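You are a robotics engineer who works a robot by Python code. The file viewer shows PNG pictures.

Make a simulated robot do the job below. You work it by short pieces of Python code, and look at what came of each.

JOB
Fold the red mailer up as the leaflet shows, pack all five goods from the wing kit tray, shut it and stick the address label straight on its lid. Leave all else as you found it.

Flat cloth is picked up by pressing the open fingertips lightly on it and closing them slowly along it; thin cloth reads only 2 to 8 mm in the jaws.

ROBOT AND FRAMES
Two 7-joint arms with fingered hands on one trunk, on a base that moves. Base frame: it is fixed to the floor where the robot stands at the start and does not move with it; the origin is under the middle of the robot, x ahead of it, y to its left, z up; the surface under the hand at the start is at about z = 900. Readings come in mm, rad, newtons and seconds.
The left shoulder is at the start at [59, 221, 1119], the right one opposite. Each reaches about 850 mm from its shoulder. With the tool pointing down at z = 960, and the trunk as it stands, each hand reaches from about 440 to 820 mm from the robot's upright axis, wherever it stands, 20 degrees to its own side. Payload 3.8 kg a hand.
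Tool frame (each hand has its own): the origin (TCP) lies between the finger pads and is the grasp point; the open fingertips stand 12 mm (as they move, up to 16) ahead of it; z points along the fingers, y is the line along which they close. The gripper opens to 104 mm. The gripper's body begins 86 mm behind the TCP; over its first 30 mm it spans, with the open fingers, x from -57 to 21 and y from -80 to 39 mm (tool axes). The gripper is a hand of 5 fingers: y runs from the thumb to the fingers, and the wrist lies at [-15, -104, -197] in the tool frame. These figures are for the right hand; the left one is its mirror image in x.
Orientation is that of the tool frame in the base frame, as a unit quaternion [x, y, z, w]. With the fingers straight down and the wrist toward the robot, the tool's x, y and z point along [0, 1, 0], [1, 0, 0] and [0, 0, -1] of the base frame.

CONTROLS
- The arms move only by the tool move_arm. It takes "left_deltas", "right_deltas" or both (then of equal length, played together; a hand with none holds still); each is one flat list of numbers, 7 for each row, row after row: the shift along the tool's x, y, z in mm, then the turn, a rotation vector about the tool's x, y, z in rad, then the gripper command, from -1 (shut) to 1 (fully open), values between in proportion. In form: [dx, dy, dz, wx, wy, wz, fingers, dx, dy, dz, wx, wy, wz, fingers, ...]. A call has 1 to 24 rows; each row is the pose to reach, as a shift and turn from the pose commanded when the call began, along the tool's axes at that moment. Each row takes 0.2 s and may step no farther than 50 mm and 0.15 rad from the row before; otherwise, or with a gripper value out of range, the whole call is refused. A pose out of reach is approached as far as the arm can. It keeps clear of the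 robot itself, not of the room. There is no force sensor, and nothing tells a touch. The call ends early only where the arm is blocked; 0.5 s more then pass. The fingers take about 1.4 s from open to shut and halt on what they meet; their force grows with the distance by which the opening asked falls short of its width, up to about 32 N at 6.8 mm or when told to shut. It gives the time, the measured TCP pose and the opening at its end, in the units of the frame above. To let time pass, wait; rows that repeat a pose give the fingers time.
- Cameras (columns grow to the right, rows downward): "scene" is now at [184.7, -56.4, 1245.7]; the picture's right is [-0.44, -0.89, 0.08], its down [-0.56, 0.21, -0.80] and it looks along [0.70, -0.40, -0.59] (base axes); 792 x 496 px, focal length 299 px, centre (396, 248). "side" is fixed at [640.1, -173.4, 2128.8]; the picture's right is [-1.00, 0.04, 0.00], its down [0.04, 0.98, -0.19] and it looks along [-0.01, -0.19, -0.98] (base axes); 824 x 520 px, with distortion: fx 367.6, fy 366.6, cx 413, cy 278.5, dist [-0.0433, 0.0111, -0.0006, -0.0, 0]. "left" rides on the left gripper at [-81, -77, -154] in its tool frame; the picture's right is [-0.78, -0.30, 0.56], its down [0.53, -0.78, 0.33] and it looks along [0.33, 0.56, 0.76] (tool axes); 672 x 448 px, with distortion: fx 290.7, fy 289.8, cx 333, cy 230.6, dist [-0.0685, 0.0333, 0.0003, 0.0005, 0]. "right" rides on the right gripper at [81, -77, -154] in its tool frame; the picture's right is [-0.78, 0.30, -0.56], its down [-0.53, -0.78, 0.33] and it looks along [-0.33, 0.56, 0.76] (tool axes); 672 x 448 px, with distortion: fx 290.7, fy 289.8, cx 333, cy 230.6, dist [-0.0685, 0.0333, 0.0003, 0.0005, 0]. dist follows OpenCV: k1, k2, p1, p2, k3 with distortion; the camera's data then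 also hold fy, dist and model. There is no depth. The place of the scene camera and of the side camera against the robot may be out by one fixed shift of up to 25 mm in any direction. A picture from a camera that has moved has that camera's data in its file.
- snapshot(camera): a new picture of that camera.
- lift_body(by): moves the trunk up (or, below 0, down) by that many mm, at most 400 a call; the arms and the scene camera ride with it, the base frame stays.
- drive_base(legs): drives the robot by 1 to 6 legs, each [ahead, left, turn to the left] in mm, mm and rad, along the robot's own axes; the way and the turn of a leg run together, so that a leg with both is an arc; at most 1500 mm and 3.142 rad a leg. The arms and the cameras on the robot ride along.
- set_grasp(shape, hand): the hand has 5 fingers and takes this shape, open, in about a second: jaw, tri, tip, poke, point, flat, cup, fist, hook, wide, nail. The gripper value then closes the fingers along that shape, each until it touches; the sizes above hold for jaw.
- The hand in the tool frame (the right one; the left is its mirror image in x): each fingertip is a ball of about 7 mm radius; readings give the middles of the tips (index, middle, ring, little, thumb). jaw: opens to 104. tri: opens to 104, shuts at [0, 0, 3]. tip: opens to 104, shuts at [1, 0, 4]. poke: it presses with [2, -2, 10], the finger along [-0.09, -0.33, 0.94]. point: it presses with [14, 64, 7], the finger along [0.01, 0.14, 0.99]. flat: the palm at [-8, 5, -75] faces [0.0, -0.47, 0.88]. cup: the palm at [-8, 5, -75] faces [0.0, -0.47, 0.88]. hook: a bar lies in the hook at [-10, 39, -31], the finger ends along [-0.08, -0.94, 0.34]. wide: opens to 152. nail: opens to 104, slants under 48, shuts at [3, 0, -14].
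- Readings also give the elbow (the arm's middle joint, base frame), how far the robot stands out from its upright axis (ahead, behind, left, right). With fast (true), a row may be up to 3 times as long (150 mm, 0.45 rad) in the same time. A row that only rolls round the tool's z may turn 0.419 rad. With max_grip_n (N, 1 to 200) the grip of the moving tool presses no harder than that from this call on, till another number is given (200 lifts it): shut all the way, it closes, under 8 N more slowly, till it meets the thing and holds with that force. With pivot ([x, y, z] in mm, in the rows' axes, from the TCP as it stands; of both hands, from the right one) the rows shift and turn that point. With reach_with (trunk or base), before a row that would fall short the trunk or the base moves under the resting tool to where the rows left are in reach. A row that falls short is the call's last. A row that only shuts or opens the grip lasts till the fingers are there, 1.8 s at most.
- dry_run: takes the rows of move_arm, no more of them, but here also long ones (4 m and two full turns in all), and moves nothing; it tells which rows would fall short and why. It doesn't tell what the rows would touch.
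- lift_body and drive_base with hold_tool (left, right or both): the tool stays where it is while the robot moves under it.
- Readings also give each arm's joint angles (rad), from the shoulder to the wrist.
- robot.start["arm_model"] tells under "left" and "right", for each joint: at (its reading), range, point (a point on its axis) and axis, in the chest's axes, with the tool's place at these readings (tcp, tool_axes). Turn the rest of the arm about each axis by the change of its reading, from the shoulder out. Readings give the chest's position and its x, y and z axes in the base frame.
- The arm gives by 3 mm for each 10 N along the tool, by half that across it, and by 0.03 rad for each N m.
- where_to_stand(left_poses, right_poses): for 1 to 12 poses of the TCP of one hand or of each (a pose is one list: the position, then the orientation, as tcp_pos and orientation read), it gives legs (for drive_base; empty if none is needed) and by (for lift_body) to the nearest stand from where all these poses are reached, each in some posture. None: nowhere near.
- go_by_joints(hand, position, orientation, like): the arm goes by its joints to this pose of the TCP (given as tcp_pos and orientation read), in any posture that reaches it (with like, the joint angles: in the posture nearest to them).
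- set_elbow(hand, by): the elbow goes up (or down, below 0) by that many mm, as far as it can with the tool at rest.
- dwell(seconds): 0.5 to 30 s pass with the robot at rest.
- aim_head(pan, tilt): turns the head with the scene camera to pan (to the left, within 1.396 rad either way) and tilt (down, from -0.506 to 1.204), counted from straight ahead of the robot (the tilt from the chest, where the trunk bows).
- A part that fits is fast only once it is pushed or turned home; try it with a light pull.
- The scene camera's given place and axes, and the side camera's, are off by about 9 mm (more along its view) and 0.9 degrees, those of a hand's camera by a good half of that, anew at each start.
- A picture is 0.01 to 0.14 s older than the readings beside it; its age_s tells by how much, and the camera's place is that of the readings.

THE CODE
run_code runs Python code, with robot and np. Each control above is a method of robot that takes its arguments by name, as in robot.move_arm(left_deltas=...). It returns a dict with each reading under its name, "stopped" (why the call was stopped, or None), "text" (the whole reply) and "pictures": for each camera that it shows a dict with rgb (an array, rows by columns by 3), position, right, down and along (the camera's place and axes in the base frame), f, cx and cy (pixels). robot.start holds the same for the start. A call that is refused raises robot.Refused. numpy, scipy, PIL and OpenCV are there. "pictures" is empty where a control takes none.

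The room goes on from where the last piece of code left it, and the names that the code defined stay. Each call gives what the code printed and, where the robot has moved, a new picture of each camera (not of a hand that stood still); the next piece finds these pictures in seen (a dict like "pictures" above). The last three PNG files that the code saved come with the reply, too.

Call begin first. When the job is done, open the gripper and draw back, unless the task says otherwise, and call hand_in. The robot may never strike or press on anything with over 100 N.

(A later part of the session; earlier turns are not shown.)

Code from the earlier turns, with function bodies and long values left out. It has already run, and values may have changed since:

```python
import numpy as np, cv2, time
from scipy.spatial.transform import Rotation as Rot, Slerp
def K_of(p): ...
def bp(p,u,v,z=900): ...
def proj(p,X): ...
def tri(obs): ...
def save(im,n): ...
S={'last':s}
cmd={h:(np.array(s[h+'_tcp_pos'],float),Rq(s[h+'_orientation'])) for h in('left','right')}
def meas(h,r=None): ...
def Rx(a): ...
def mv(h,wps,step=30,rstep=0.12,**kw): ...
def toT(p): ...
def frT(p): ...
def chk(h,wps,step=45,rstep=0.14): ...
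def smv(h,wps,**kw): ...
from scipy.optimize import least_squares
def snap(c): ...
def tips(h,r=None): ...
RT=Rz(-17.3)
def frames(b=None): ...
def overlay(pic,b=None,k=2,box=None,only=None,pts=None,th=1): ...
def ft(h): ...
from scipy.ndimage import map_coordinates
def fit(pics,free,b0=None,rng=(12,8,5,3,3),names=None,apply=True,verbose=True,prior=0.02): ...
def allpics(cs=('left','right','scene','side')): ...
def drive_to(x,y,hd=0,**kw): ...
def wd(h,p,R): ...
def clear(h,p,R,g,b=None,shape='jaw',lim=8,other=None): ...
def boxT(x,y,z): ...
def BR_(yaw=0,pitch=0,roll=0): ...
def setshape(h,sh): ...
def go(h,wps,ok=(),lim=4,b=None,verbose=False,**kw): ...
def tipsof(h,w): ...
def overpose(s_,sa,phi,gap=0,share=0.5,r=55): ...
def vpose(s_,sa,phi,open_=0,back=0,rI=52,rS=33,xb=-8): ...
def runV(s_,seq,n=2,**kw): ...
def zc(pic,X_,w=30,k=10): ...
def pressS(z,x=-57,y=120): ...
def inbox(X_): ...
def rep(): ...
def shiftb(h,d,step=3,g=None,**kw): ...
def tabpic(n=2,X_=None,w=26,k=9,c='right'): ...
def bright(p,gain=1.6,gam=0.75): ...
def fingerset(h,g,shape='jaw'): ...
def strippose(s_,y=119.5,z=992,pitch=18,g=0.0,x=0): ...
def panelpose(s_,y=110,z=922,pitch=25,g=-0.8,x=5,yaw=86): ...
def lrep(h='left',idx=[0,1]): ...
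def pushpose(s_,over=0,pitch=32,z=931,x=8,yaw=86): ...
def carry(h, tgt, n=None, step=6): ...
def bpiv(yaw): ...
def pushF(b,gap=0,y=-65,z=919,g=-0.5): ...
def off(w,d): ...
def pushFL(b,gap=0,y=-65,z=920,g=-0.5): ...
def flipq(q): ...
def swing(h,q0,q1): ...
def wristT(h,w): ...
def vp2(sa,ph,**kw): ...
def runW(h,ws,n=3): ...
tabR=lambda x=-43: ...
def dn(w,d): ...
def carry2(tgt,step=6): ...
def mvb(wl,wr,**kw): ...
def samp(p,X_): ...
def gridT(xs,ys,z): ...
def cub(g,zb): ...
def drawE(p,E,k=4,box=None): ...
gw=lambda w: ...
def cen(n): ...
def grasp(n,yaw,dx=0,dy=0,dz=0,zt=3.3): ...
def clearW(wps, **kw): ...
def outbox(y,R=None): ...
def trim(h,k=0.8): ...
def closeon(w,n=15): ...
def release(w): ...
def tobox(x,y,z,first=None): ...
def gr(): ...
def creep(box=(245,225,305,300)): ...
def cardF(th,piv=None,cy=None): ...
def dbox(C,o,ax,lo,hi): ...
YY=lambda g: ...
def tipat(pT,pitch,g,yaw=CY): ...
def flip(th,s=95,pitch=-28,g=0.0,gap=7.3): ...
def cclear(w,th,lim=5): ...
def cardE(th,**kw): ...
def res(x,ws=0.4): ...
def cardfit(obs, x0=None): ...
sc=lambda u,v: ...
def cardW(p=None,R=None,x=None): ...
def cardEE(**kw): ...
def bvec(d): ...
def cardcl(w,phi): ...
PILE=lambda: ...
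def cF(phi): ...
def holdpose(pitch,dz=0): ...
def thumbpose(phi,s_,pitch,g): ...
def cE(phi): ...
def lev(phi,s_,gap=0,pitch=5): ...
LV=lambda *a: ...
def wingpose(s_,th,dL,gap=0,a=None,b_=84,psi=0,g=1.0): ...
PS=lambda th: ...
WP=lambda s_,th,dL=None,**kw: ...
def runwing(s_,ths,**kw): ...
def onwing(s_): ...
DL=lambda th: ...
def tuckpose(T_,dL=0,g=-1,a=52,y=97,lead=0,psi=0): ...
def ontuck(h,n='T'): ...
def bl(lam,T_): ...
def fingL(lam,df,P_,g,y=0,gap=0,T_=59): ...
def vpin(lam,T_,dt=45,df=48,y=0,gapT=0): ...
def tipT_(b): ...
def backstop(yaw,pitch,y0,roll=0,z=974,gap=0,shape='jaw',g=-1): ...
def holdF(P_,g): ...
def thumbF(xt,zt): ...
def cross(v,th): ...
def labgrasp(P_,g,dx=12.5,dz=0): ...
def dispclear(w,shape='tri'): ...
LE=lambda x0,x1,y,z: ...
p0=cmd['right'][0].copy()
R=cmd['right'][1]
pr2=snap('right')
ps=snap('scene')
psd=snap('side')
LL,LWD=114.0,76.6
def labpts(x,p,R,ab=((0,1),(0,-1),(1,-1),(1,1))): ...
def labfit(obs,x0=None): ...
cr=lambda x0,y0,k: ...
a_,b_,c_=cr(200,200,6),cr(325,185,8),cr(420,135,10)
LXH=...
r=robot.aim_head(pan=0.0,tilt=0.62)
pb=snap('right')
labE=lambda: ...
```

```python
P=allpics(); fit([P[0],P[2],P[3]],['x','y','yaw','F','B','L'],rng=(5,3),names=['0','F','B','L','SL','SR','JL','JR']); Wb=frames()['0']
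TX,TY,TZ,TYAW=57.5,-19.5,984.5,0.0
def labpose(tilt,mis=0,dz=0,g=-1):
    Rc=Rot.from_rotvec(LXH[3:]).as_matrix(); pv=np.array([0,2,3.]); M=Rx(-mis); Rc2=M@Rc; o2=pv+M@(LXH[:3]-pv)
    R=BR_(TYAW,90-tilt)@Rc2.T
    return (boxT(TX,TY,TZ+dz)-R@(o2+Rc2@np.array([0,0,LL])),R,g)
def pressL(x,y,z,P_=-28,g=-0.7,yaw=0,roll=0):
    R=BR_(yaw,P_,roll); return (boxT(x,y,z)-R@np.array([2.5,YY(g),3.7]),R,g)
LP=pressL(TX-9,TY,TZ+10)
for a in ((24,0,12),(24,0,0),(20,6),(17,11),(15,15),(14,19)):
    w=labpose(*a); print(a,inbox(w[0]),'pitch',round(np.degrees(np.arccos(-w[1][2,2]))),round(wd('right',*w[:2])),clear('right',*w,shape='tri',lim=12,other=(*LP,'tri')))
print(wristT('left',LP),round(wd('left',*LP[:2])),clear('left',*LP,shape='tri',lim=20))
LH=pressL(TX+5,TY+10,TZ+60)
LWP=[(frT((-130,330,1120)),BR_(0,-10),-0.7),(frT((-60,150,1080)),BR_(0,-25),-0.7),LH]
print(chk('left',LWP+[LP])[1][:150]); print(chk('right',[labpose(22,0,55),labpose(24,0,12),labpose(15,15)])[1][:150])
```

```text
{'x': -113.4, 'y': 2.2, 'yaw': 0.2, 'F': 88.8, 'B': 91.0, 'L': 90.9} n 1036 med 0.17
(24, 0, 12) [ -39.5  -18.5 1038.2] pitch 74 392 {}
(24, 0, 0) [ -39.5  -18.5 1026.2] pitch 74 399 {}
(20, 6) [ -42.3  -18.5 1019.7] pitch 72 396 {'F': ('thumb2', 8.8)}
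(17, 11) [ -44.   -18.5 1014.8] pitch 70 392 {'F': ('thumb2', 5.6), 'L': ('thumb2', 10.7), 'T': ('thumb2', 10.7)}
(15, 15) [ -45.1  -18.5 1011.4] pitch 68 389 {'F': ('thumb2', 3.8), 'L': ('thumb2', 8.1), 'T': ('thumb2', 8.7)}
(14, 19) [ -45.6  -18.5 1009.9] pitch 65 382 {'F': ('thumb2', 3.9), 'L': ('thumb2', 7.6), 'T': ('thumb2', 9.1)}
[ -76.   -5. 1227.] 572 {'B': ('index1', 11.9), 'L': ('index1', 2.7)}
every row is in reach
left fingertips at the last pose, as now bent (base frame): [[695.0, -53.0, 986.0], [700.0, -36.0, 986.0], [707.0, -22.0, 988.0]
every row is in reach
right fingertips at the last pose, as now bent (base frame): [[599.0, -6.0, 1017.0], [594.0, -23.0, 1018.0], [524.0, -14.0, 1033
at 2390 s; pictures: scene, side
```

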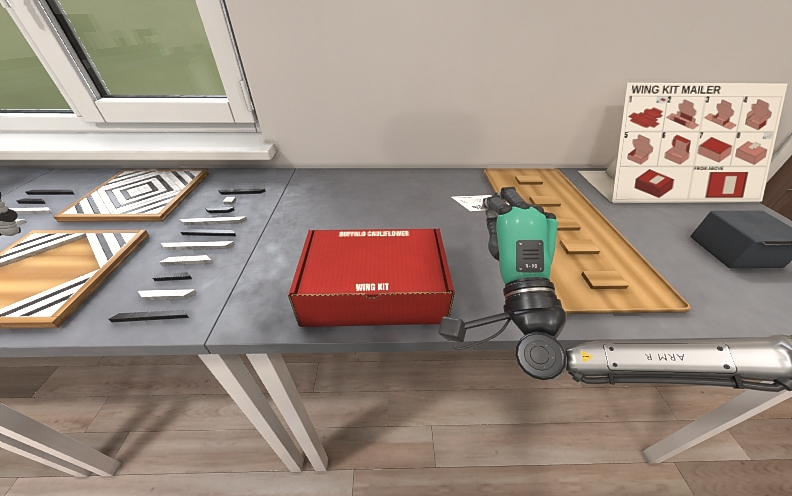

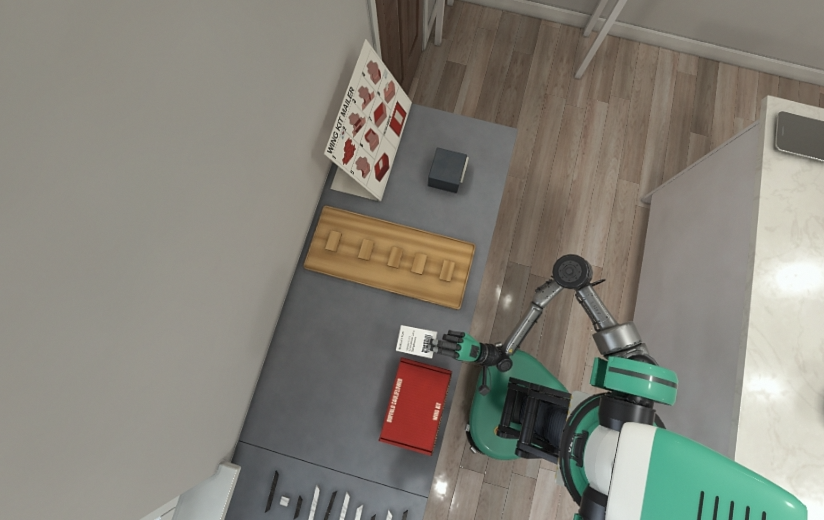

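```python
go('right',[labpose(22,0,55),labpose(24,0,12)],step=12,rstep=0.05,verbose=True); print(trim('right'))
setshape('left','tri')
LV_=pressL(25,80,1035,P_=-25)
go('left',[(frT((-130,330,1120)),BR_(0,-10),-0.7),(frT((-90,170,1080)),BR_(0,-22),-0.7),LV_],step=22,rstep=0.1,verbose=True)
P=allpics(); pl=P[0]
TE=lambda z=984.3:(lambda c:[(c[i],c[(i+1)%4]) for i in range(4)])([toT(boxT(TX-a*LL,TY+b*LWD/2,z-2.2*a)) for a,b in((0,1),(0,-1),(1,-1),(1,1))])
save(drawE(pl,labE()+TE(),k=3,box=(250,60,672,448)),'a.png'); save(overlay(pl,k=2,only=['L','SL','SR','JL','JR','F']),'b.png')
```

```text
right at [-153.4  -15.9 1040.3] err [-0.6  0.4  2.1] rot [ 0.1 -0.3  0.3] w 2.6
[-0.6  0.4  2.1]
left at [ -99.2   81.3 1044.7] err [1.3 1.5 0.1] rot [-0.   0.   0.1] w 15.7
at 2400 s; pictures: scene, right, left, side, a.png, b.png
```

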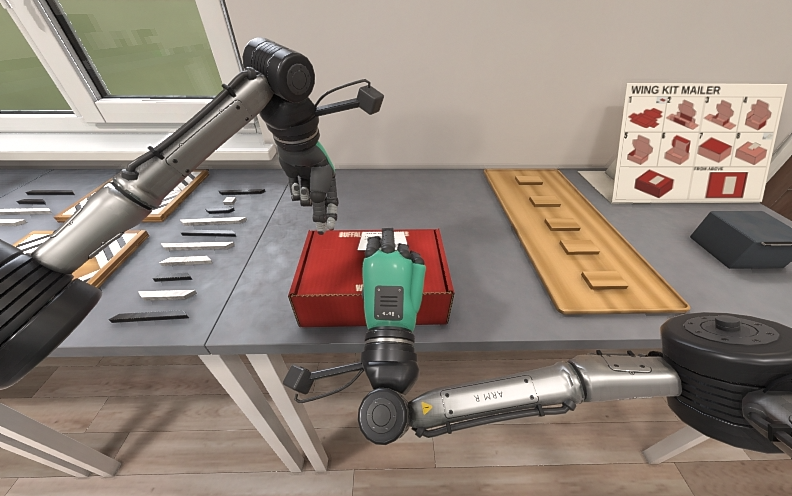

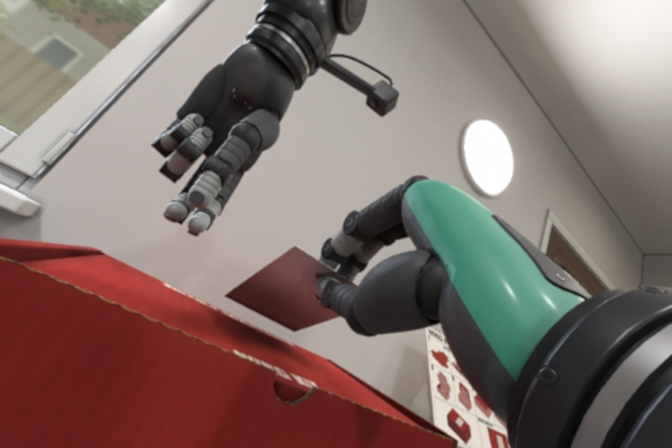

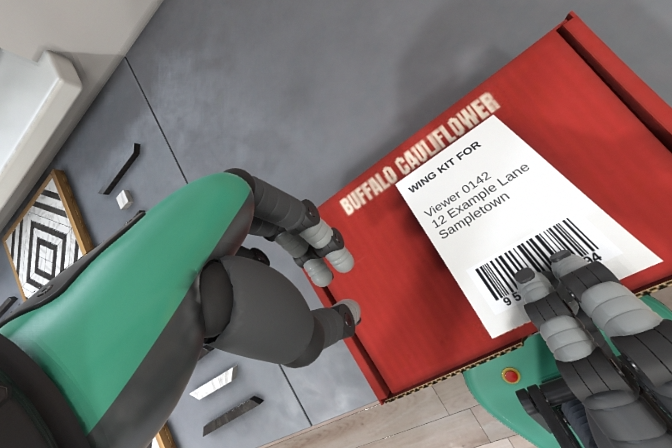

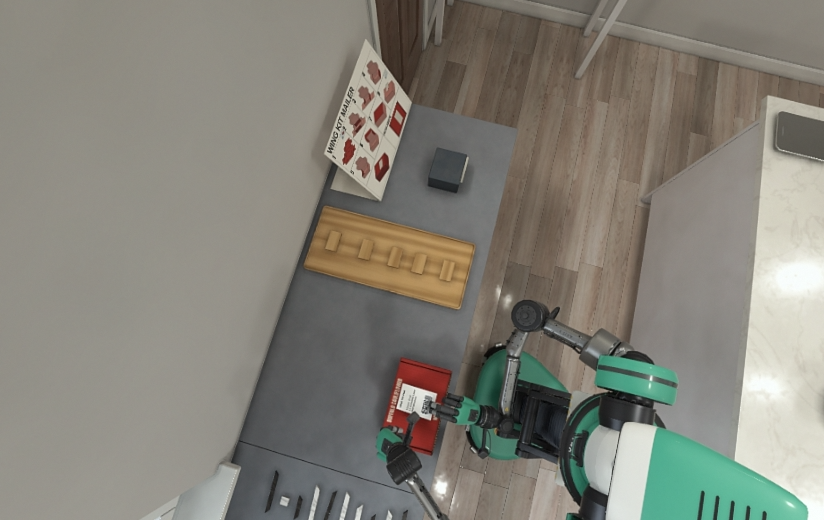

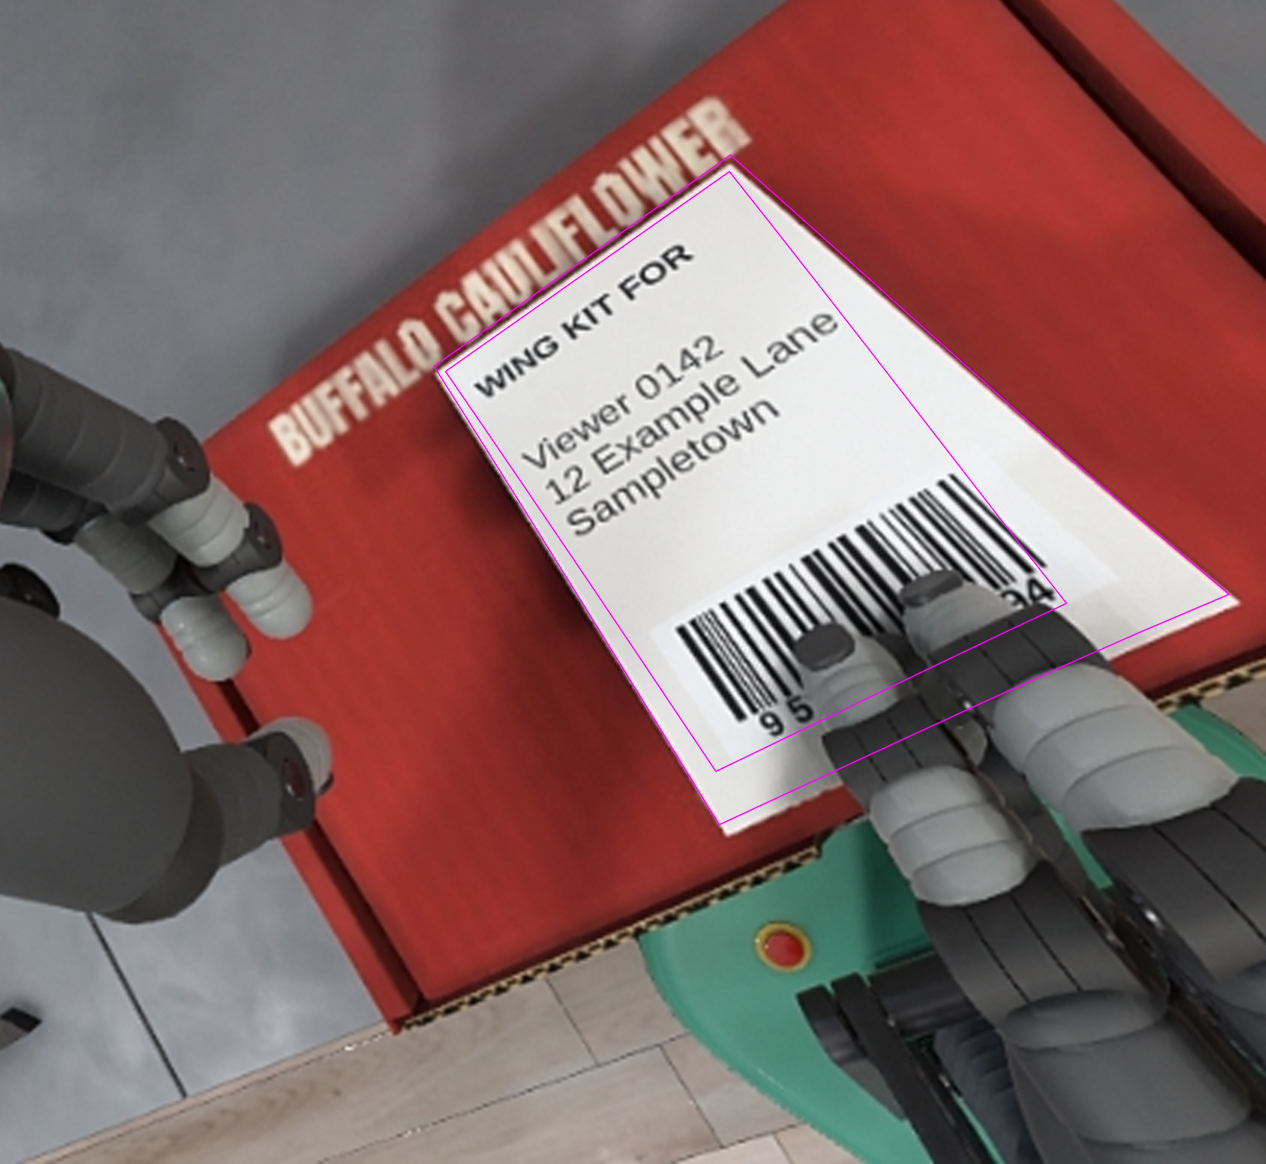

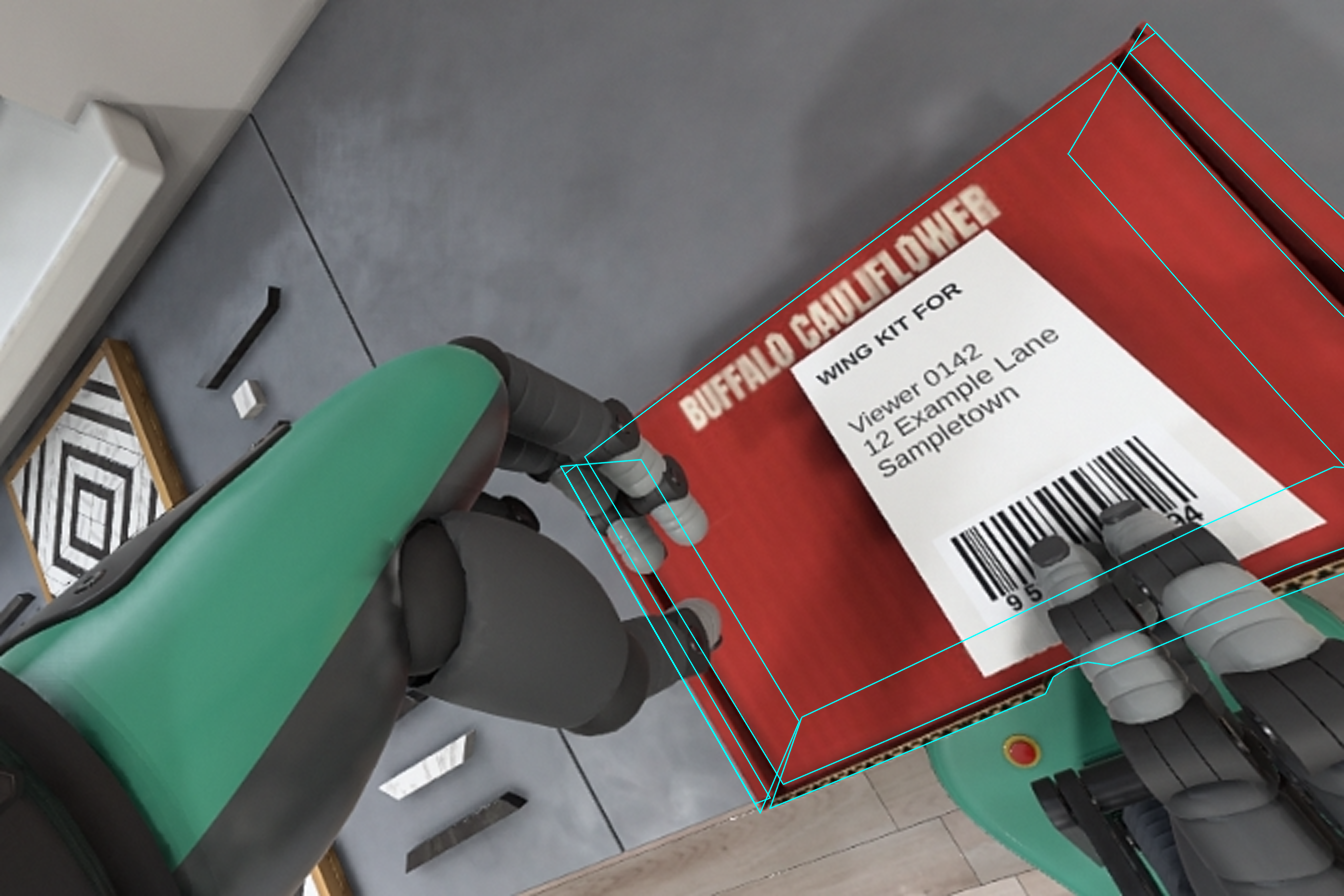

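```python
d_=cr(250,60,3); pr2=P[1]
OBR=[((0,1),a_(572,278)),((1,1),a_(148,574)),((1,-1),a_(568,784))]
LXH=labfit([(pl,[((1,1),d_(436,373)),((1,-1),d_(730,163)),((0,-1),d_(1241,602)),((0,1),d_(727,835))],1),(pr2,OBR,1)],LXH)
c=inbox(labpts(LXH,*meas('right'))); print(c); print('yaw',np.degrees(np.arctan2(*((c[3]+c[2]-c[0]-c[1])[[1,0]]))).round(2))
print([ (inbox(bp(pl,*d_(*uv),z=984.5))).tolist() for uv in ((295,466),(752,142),(268,420),(716,96))])
print(inbox(tri([(pl,*d_(295,466)),(P[1],163.5,283.5)])[0]))
```

```text
[-1.8  3.2 -9.8] [ 7.7  3.2 -0.3] [-0.6 -0.3  0.7 -0.6  0.6 -0.1  0.3  0.3 -1.2 -0.  -1.2 -0.7 -0.7  0.9]
[[ -47.8   18.7 1043. ]
 [ -47.4  -57.9 1041.5]
 [  56.8  -56.4  995.3]
 [  56.4   20.2  996.8]]
yaw 0.82
[[60.0, 64.9, 984.5], [60.0, -64.9, 984.5], [74.7, 64.4, 984.5], [73.6, -65.2, 984.5]]
[ 60.3  65.5 983.4]
at 2400 s; pictures: none, as the robot has not moved
```

```python
TZ=984.0
go('right',[labpose(24,0,9),labpose(24,0,4.5)],step=3,rstep=0.02,verbose=True); print(trim('right'))
pl=snap('left'); pr2=snap('right')
def whitequad(p,guess,th=None):
    # refine the 4 edges of the white label by sub-pixel edge search, return corners
    g_=cv2.GaussianBlur(p['rgb'][...,2].astype(np.float32),(0,0),0.6); K,D=K_of(p); U=proj(p,guess); lines=[]
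    for i in range(4):
        A,B_=guess[i],guess[(i+1)%4]; X_=np.linspace(A,B_,60)[3:-3]; u=proj(p,X_); t=np.gradient(u,axis=0); t/=np.linalg.norm(t,axis=1)[:,None]; n=np.c_[-t[:,1],t[:,0]]
        n*=np.sign(((u-U.mean(0))*n).sum(1))[:,None]; ss=np.arange(-6,6.01,0.25); Q=u[:,None]+ss[None,:,None]*n[:,None]
        v=map_coordinates(g_,[Q[...,1],Q[...,0]],order=1,cval=np.nan); gr_=v[:,:-4]-v[:,4:]; gr_=np.nan_to_num(gr_); j=gr_.argmax(1); ok=(gr_.max(1)>35)&(np.nanmax(v[:,:6],1)>150)&(np.nanmin(v[:,-6:],1)<90)
        pts=(u+ss[2:-2][j][:,None]*n)[ok]
        if len(pts)<6: lines.append(None); continue
        un=cv2.undistortPoints(pts.reshape(-1,1,2),K,D)[:,0]; l=cv2.fitLine(un.astype(np.float32),cv2.DIST_HUBER,0.002,1e-4,1e-4)[:,0]; lines.append(np.cross([l[2],l[3],1],[l[2]+l[0],l[3]+l[1],1]))
    out=[]
    for i in range(4):
        if lines[i] is None or lines[i-1] is None: out.append(None); continue
        q=np.cross(lines[i-1],lines[i]); q=q/q[2]; out.append(cv2.projectPoints(q[None],np.zeros(3),np.zeros(3),K,D)[0][0,0])
    return out
AB=((0,1),(0,-1),(1,-1),(1,1))
wq=whitequad(pl,labpts(LXH,*meas('right'))); print(np.round(wq,1))
LXH=labfit([(pl,[(ab,q) for ab,q in zip(AB,wq) if q is not None],1),(pr2,OBR,1)],LXH)
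def labrep(x=None):
    c=inbox(labpts(LXH if x is None else x,*meas('right'))); print(c.tolist(),'yaw',np.degrees(np.arctan2(*((c[3]+c[2]-c[0]-c[1])[[1,0]]))).round(2),'far mid',((c[2]+c[3])/2).round(1))
labrep()
save(drawE(pl,labE()+TE(),k=3,box=(250,60,672,448)),'a.png'); save(drawE(pr2,labE(),k=5,box=(140,200,420,420)),'b.png')
```

```text
right at [-151.9  -15.8 1028. ] err [-0.5  0.3 -1. ] rot [ 0.2 -0.   0.3] w 2.6
[-0.5  0.3 -1. ]
[[487.  328.2]
 [646.  254. ]
 [490.1 115.8]
 [396.1 183.1]]
[-0.3  0.7 -9. ] [ 7.3  3.2 -0.2] [ 1.4 -0.2  0.6 -0.   1.3 -0.9  0.4 -0.5 -2.1 -0.8 -2.4 -1.6 -1.3  0.6]
[[-47.0, 20.6, 1031.8], [-46.6, -56.0, 1031.6], [57.8, -55.4, 986.0], [57.5, 21.2, 986.2]] yaw 0.33 far mid [ 57.6 -17.1 986.1]
at 2402 s; pictures: scene, right, side, a.png, b.png
```

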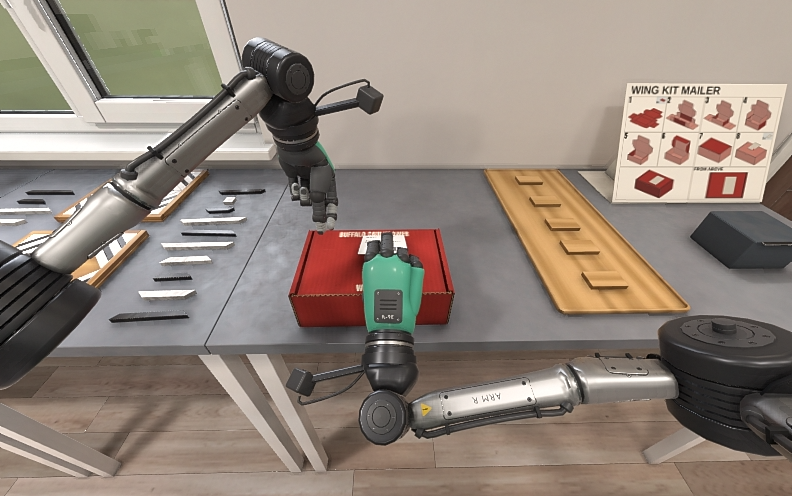

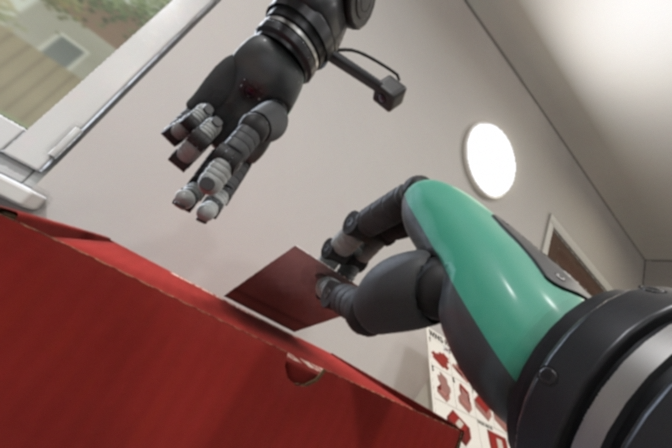

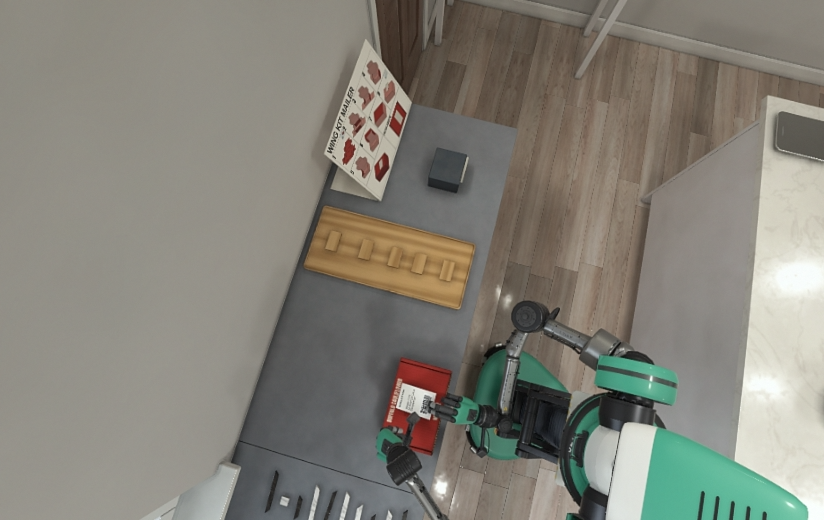

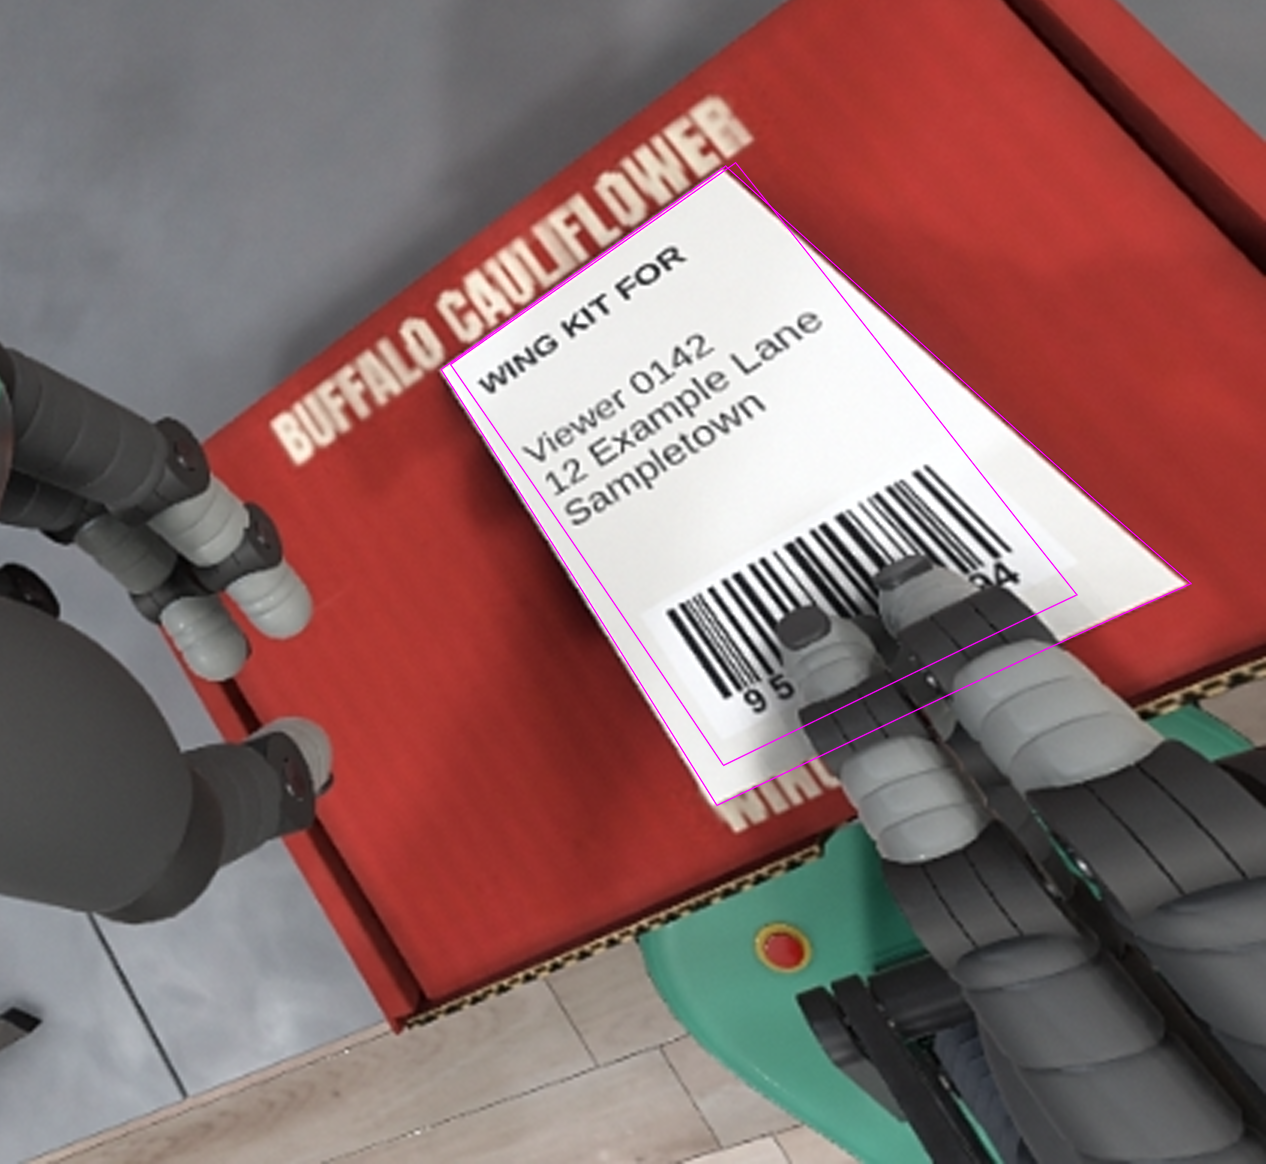

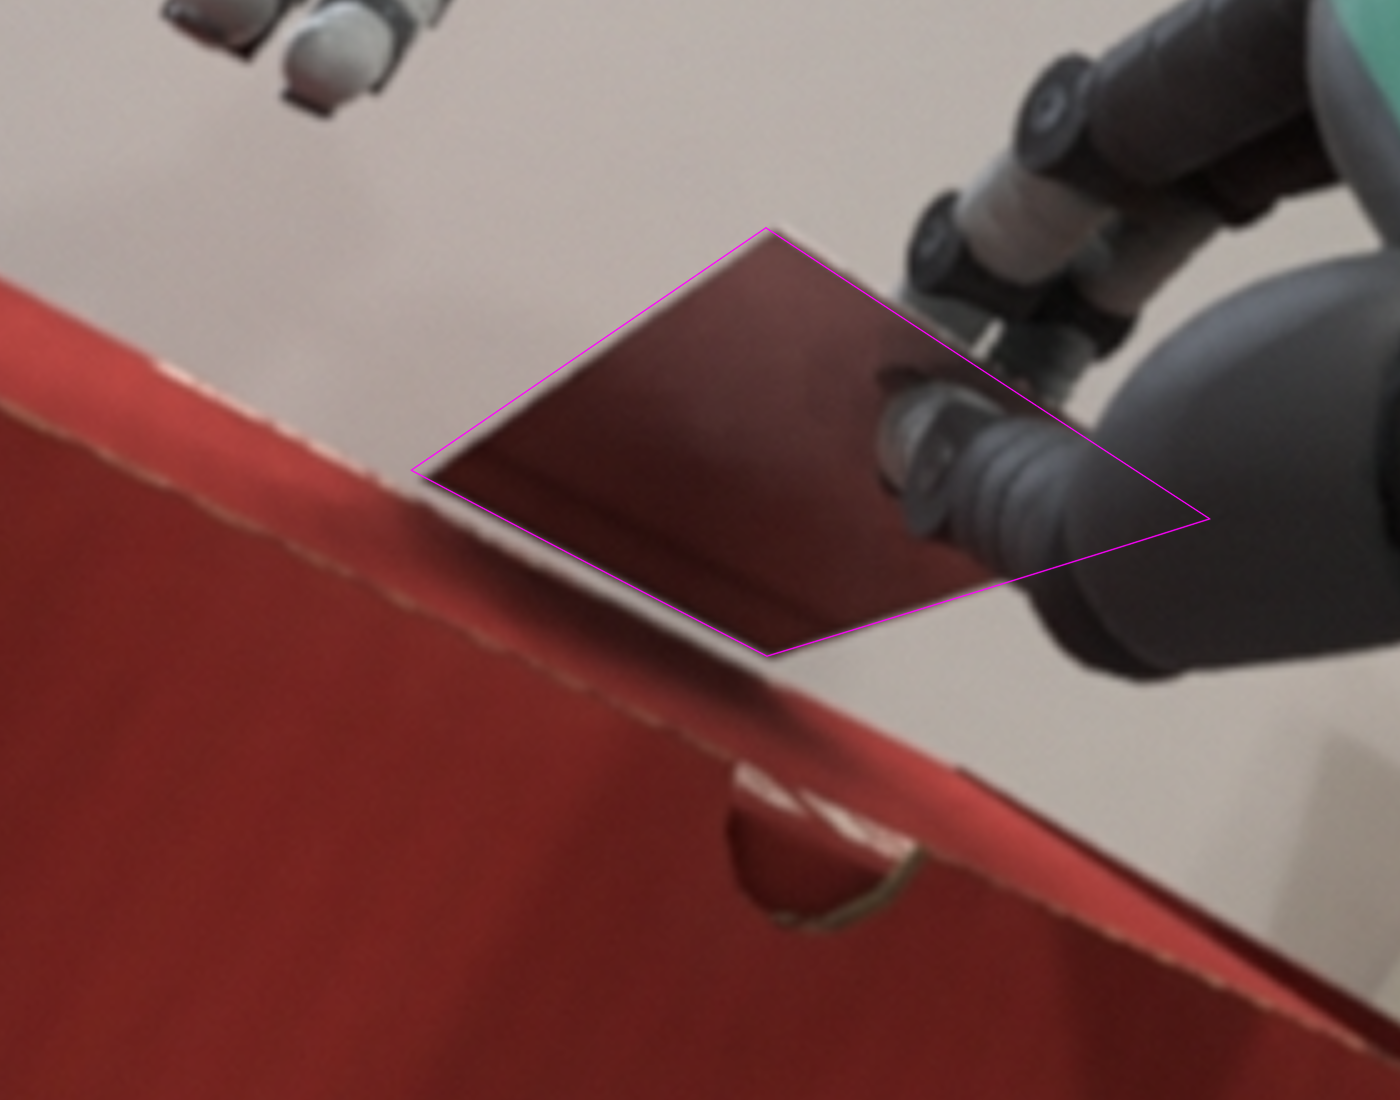

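```python
LXH=np.r_[-0.6,2.6,-9.6,np.radians([7.5,3.3,-0.3])]
ws=[labpose(24,0,3.5),labpose(24,0,0),labpose(22,3),labpose(20,6)]
smv('right',ws,step=1.5,rstep=0.015,verbose=True)
pl=snap('left'); pr2=snap('right'); a1=drawE(pl,TE(),k=2,box=(340,60,672,400)); b1=cv2.resize(pr2['rgb'][200:400,160:400],None,fx=3,fy=3,interpolation=cv2.INTER_CUBIC)
smv('right',[labpose(18,9.5),labpose(16,14)],step=1.5,rstep=0.02,verbose=True); print(ft('right')[[0,1,4]],inbox(tips('right'))[[0,1,4]])
pl=snap('left'); pr2=snap('right')
save(np.hstack([a1,drawE(pl,TE(),k=2,box=(340,60,672,400))]),'a.png'); save(np.hstack([b1,cv2.resize(pr2['rgb'][200:400,160:400],None,fx=3,fy=3,interpolation=cv2.INTER_CUBIC)]),'b.png')
```

```text
right at [-154.5  -16.2 1018.2] err [-0.3  1.1 -0.5] rot [-0.2  0.   0. ] w 2.6
right at [-155.9  -16.6 1011.4] err [ 0.7  0.7 -0.9] rot [-0.1  0.   0.1] w 2.6
[[ 9.   7.   2.6]
 [-9.4  7.9  3.4]
 [ 1.3 -4.4  1.3]] [[ -37.   -10.  1016.8]
 [ -36.9  -28.4 1017.5]
 [ -43.   -17.5 1006.8]]
at 2406 s; pictures: scene, right, side, a.png, b.png
```

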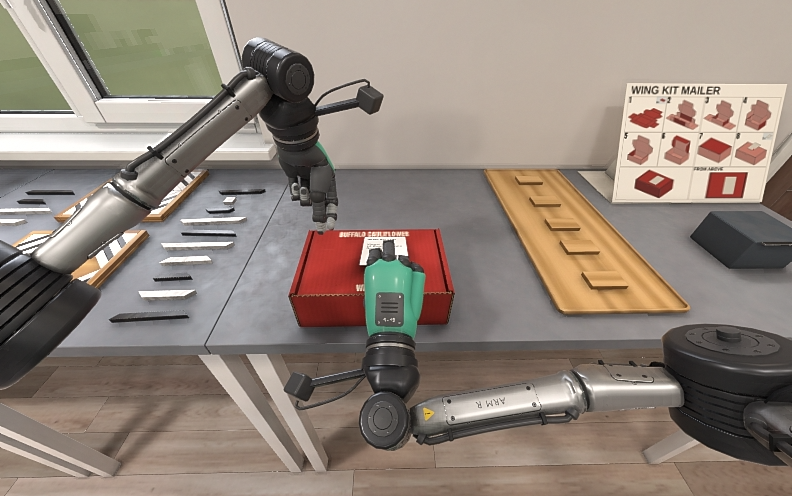

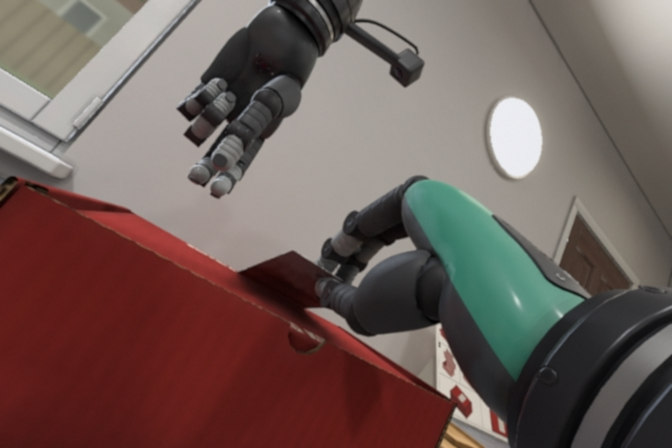

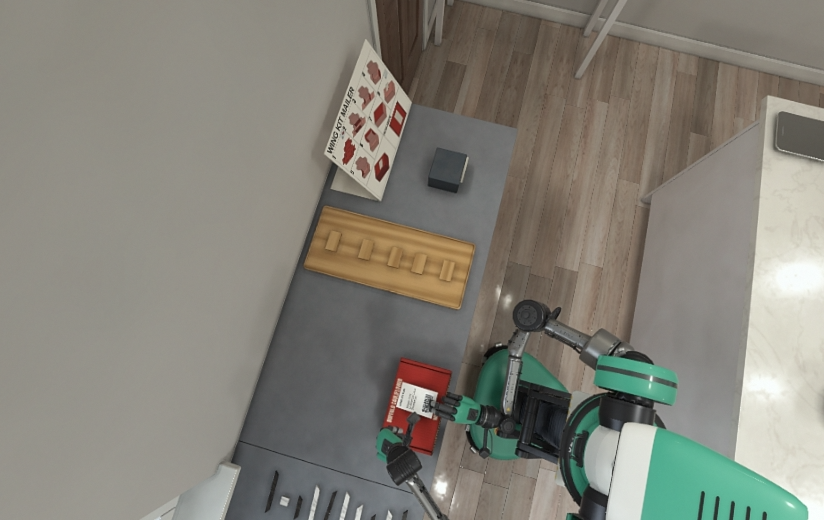

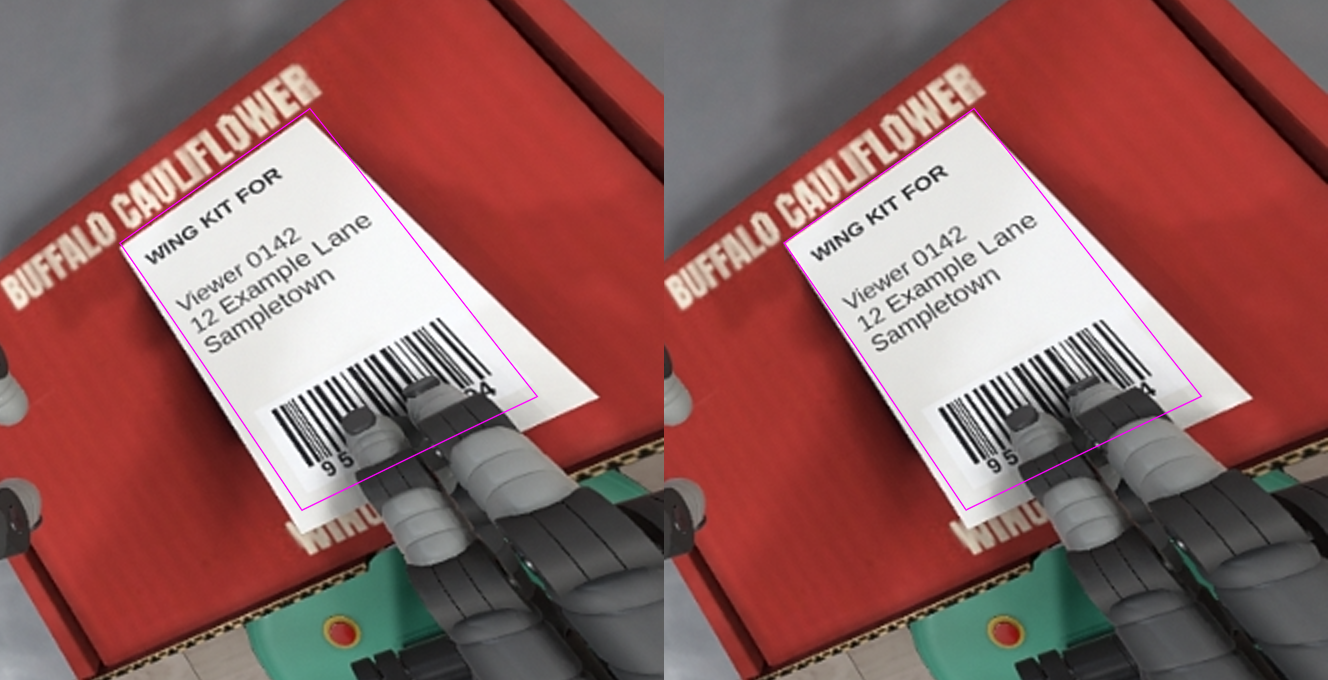

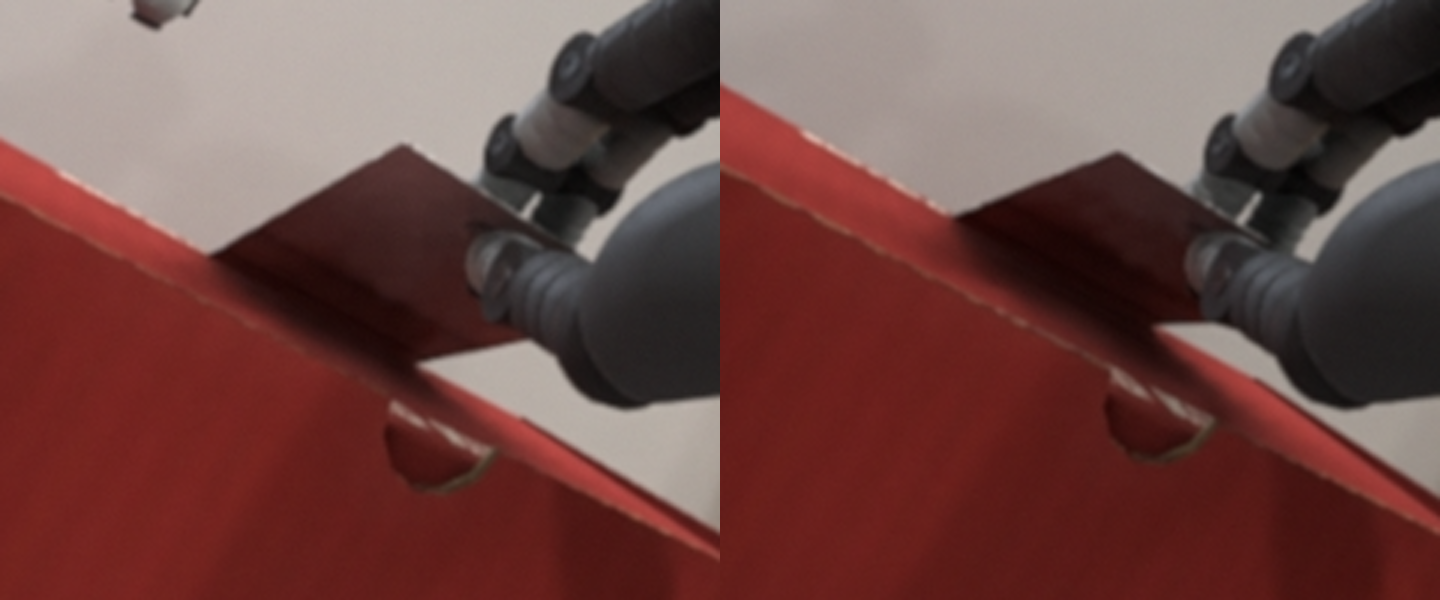

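```python
smv('right',[labpose(14.7,16.5)],step=1.5,rstep=0.02,verbose=False)
wq=whitequad(snap('left'),np.array([boxT(TX-LL*np.cos(0.257)*a,TY+b*LWD/2,984.5+LL*np.sin(0.257)*a) for a,b in((1,1),(1,-1),(0,-1),(0,1))])); pl=snap('left')
print([inbox(bp(pl,*q,z=z)).tolist() for q,z in zip(wq,(1013.4,1013.4,984.5,984.5)) if q is not None])
go('left',[pressL(50,20,1035),pressL(50,TY,1015),pressL(50,TY,1001)],step=10,rstep=0.05,verbose=True); print(trim('left'),inbox(tips('left'))[[0,1,4]].tolist())
for z in (997,994,991.5):
    mv('left',[pressL(50,TY,z)],step=1.5,verbose=False); print(z,inbox(tips('left'))[[0,1,4]].tolist(),(RT.T@(meas('left')[0]-cmd['left'][0])).round(1))
pl=snap('left'); pr2=snap('right')
save(drawE(pl,TE(),k=3,box=(200,120,600,448)),'a.png'); save(cv2.resize(pr2['rgb'][160:400,160:440],None,fx=4,fy=4,interpolation=cv2.INTER_CUBIC),'b.png')
```

```text
[[-52.5, 20.0, 1013.4], [-53.3, -56.1, 1013.4], [56.1, -56.4, 984.5], [56.7, 19.0, 984.5]]
left at [ -70.9  -18.5 1010.4] err [ 3.8  1.1 -0.8] rot [-0.1 -0.  -0. ] w 15.7
[ 3.8  1.1 -0.8] [[48.2, -30.0, 1001.7], [47.4, -12.4, 1002.1], [21.3, -21.3, 1017.0]]
997 [[47.2, -30.2, 996.9], [46.4, -12.6, 997.4], [20.3, -21.5, 1012.3]] [-2.4  0.6  0.1]
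994 [[48.5, -29.5, 995.9], [47.7, -11.9, 996.4], [21.6, -20.8, 1011.3]] [-1.1  1.4  2.1]
991.5 [[48.8, -30.4, 993.1], [49.1, -12.1, 994.0], [22.9, -21.0, 1008.9]] [0.2 1.2 2.2]
at 2412 s; pictures: scene, left, side, a.png, b.png
```

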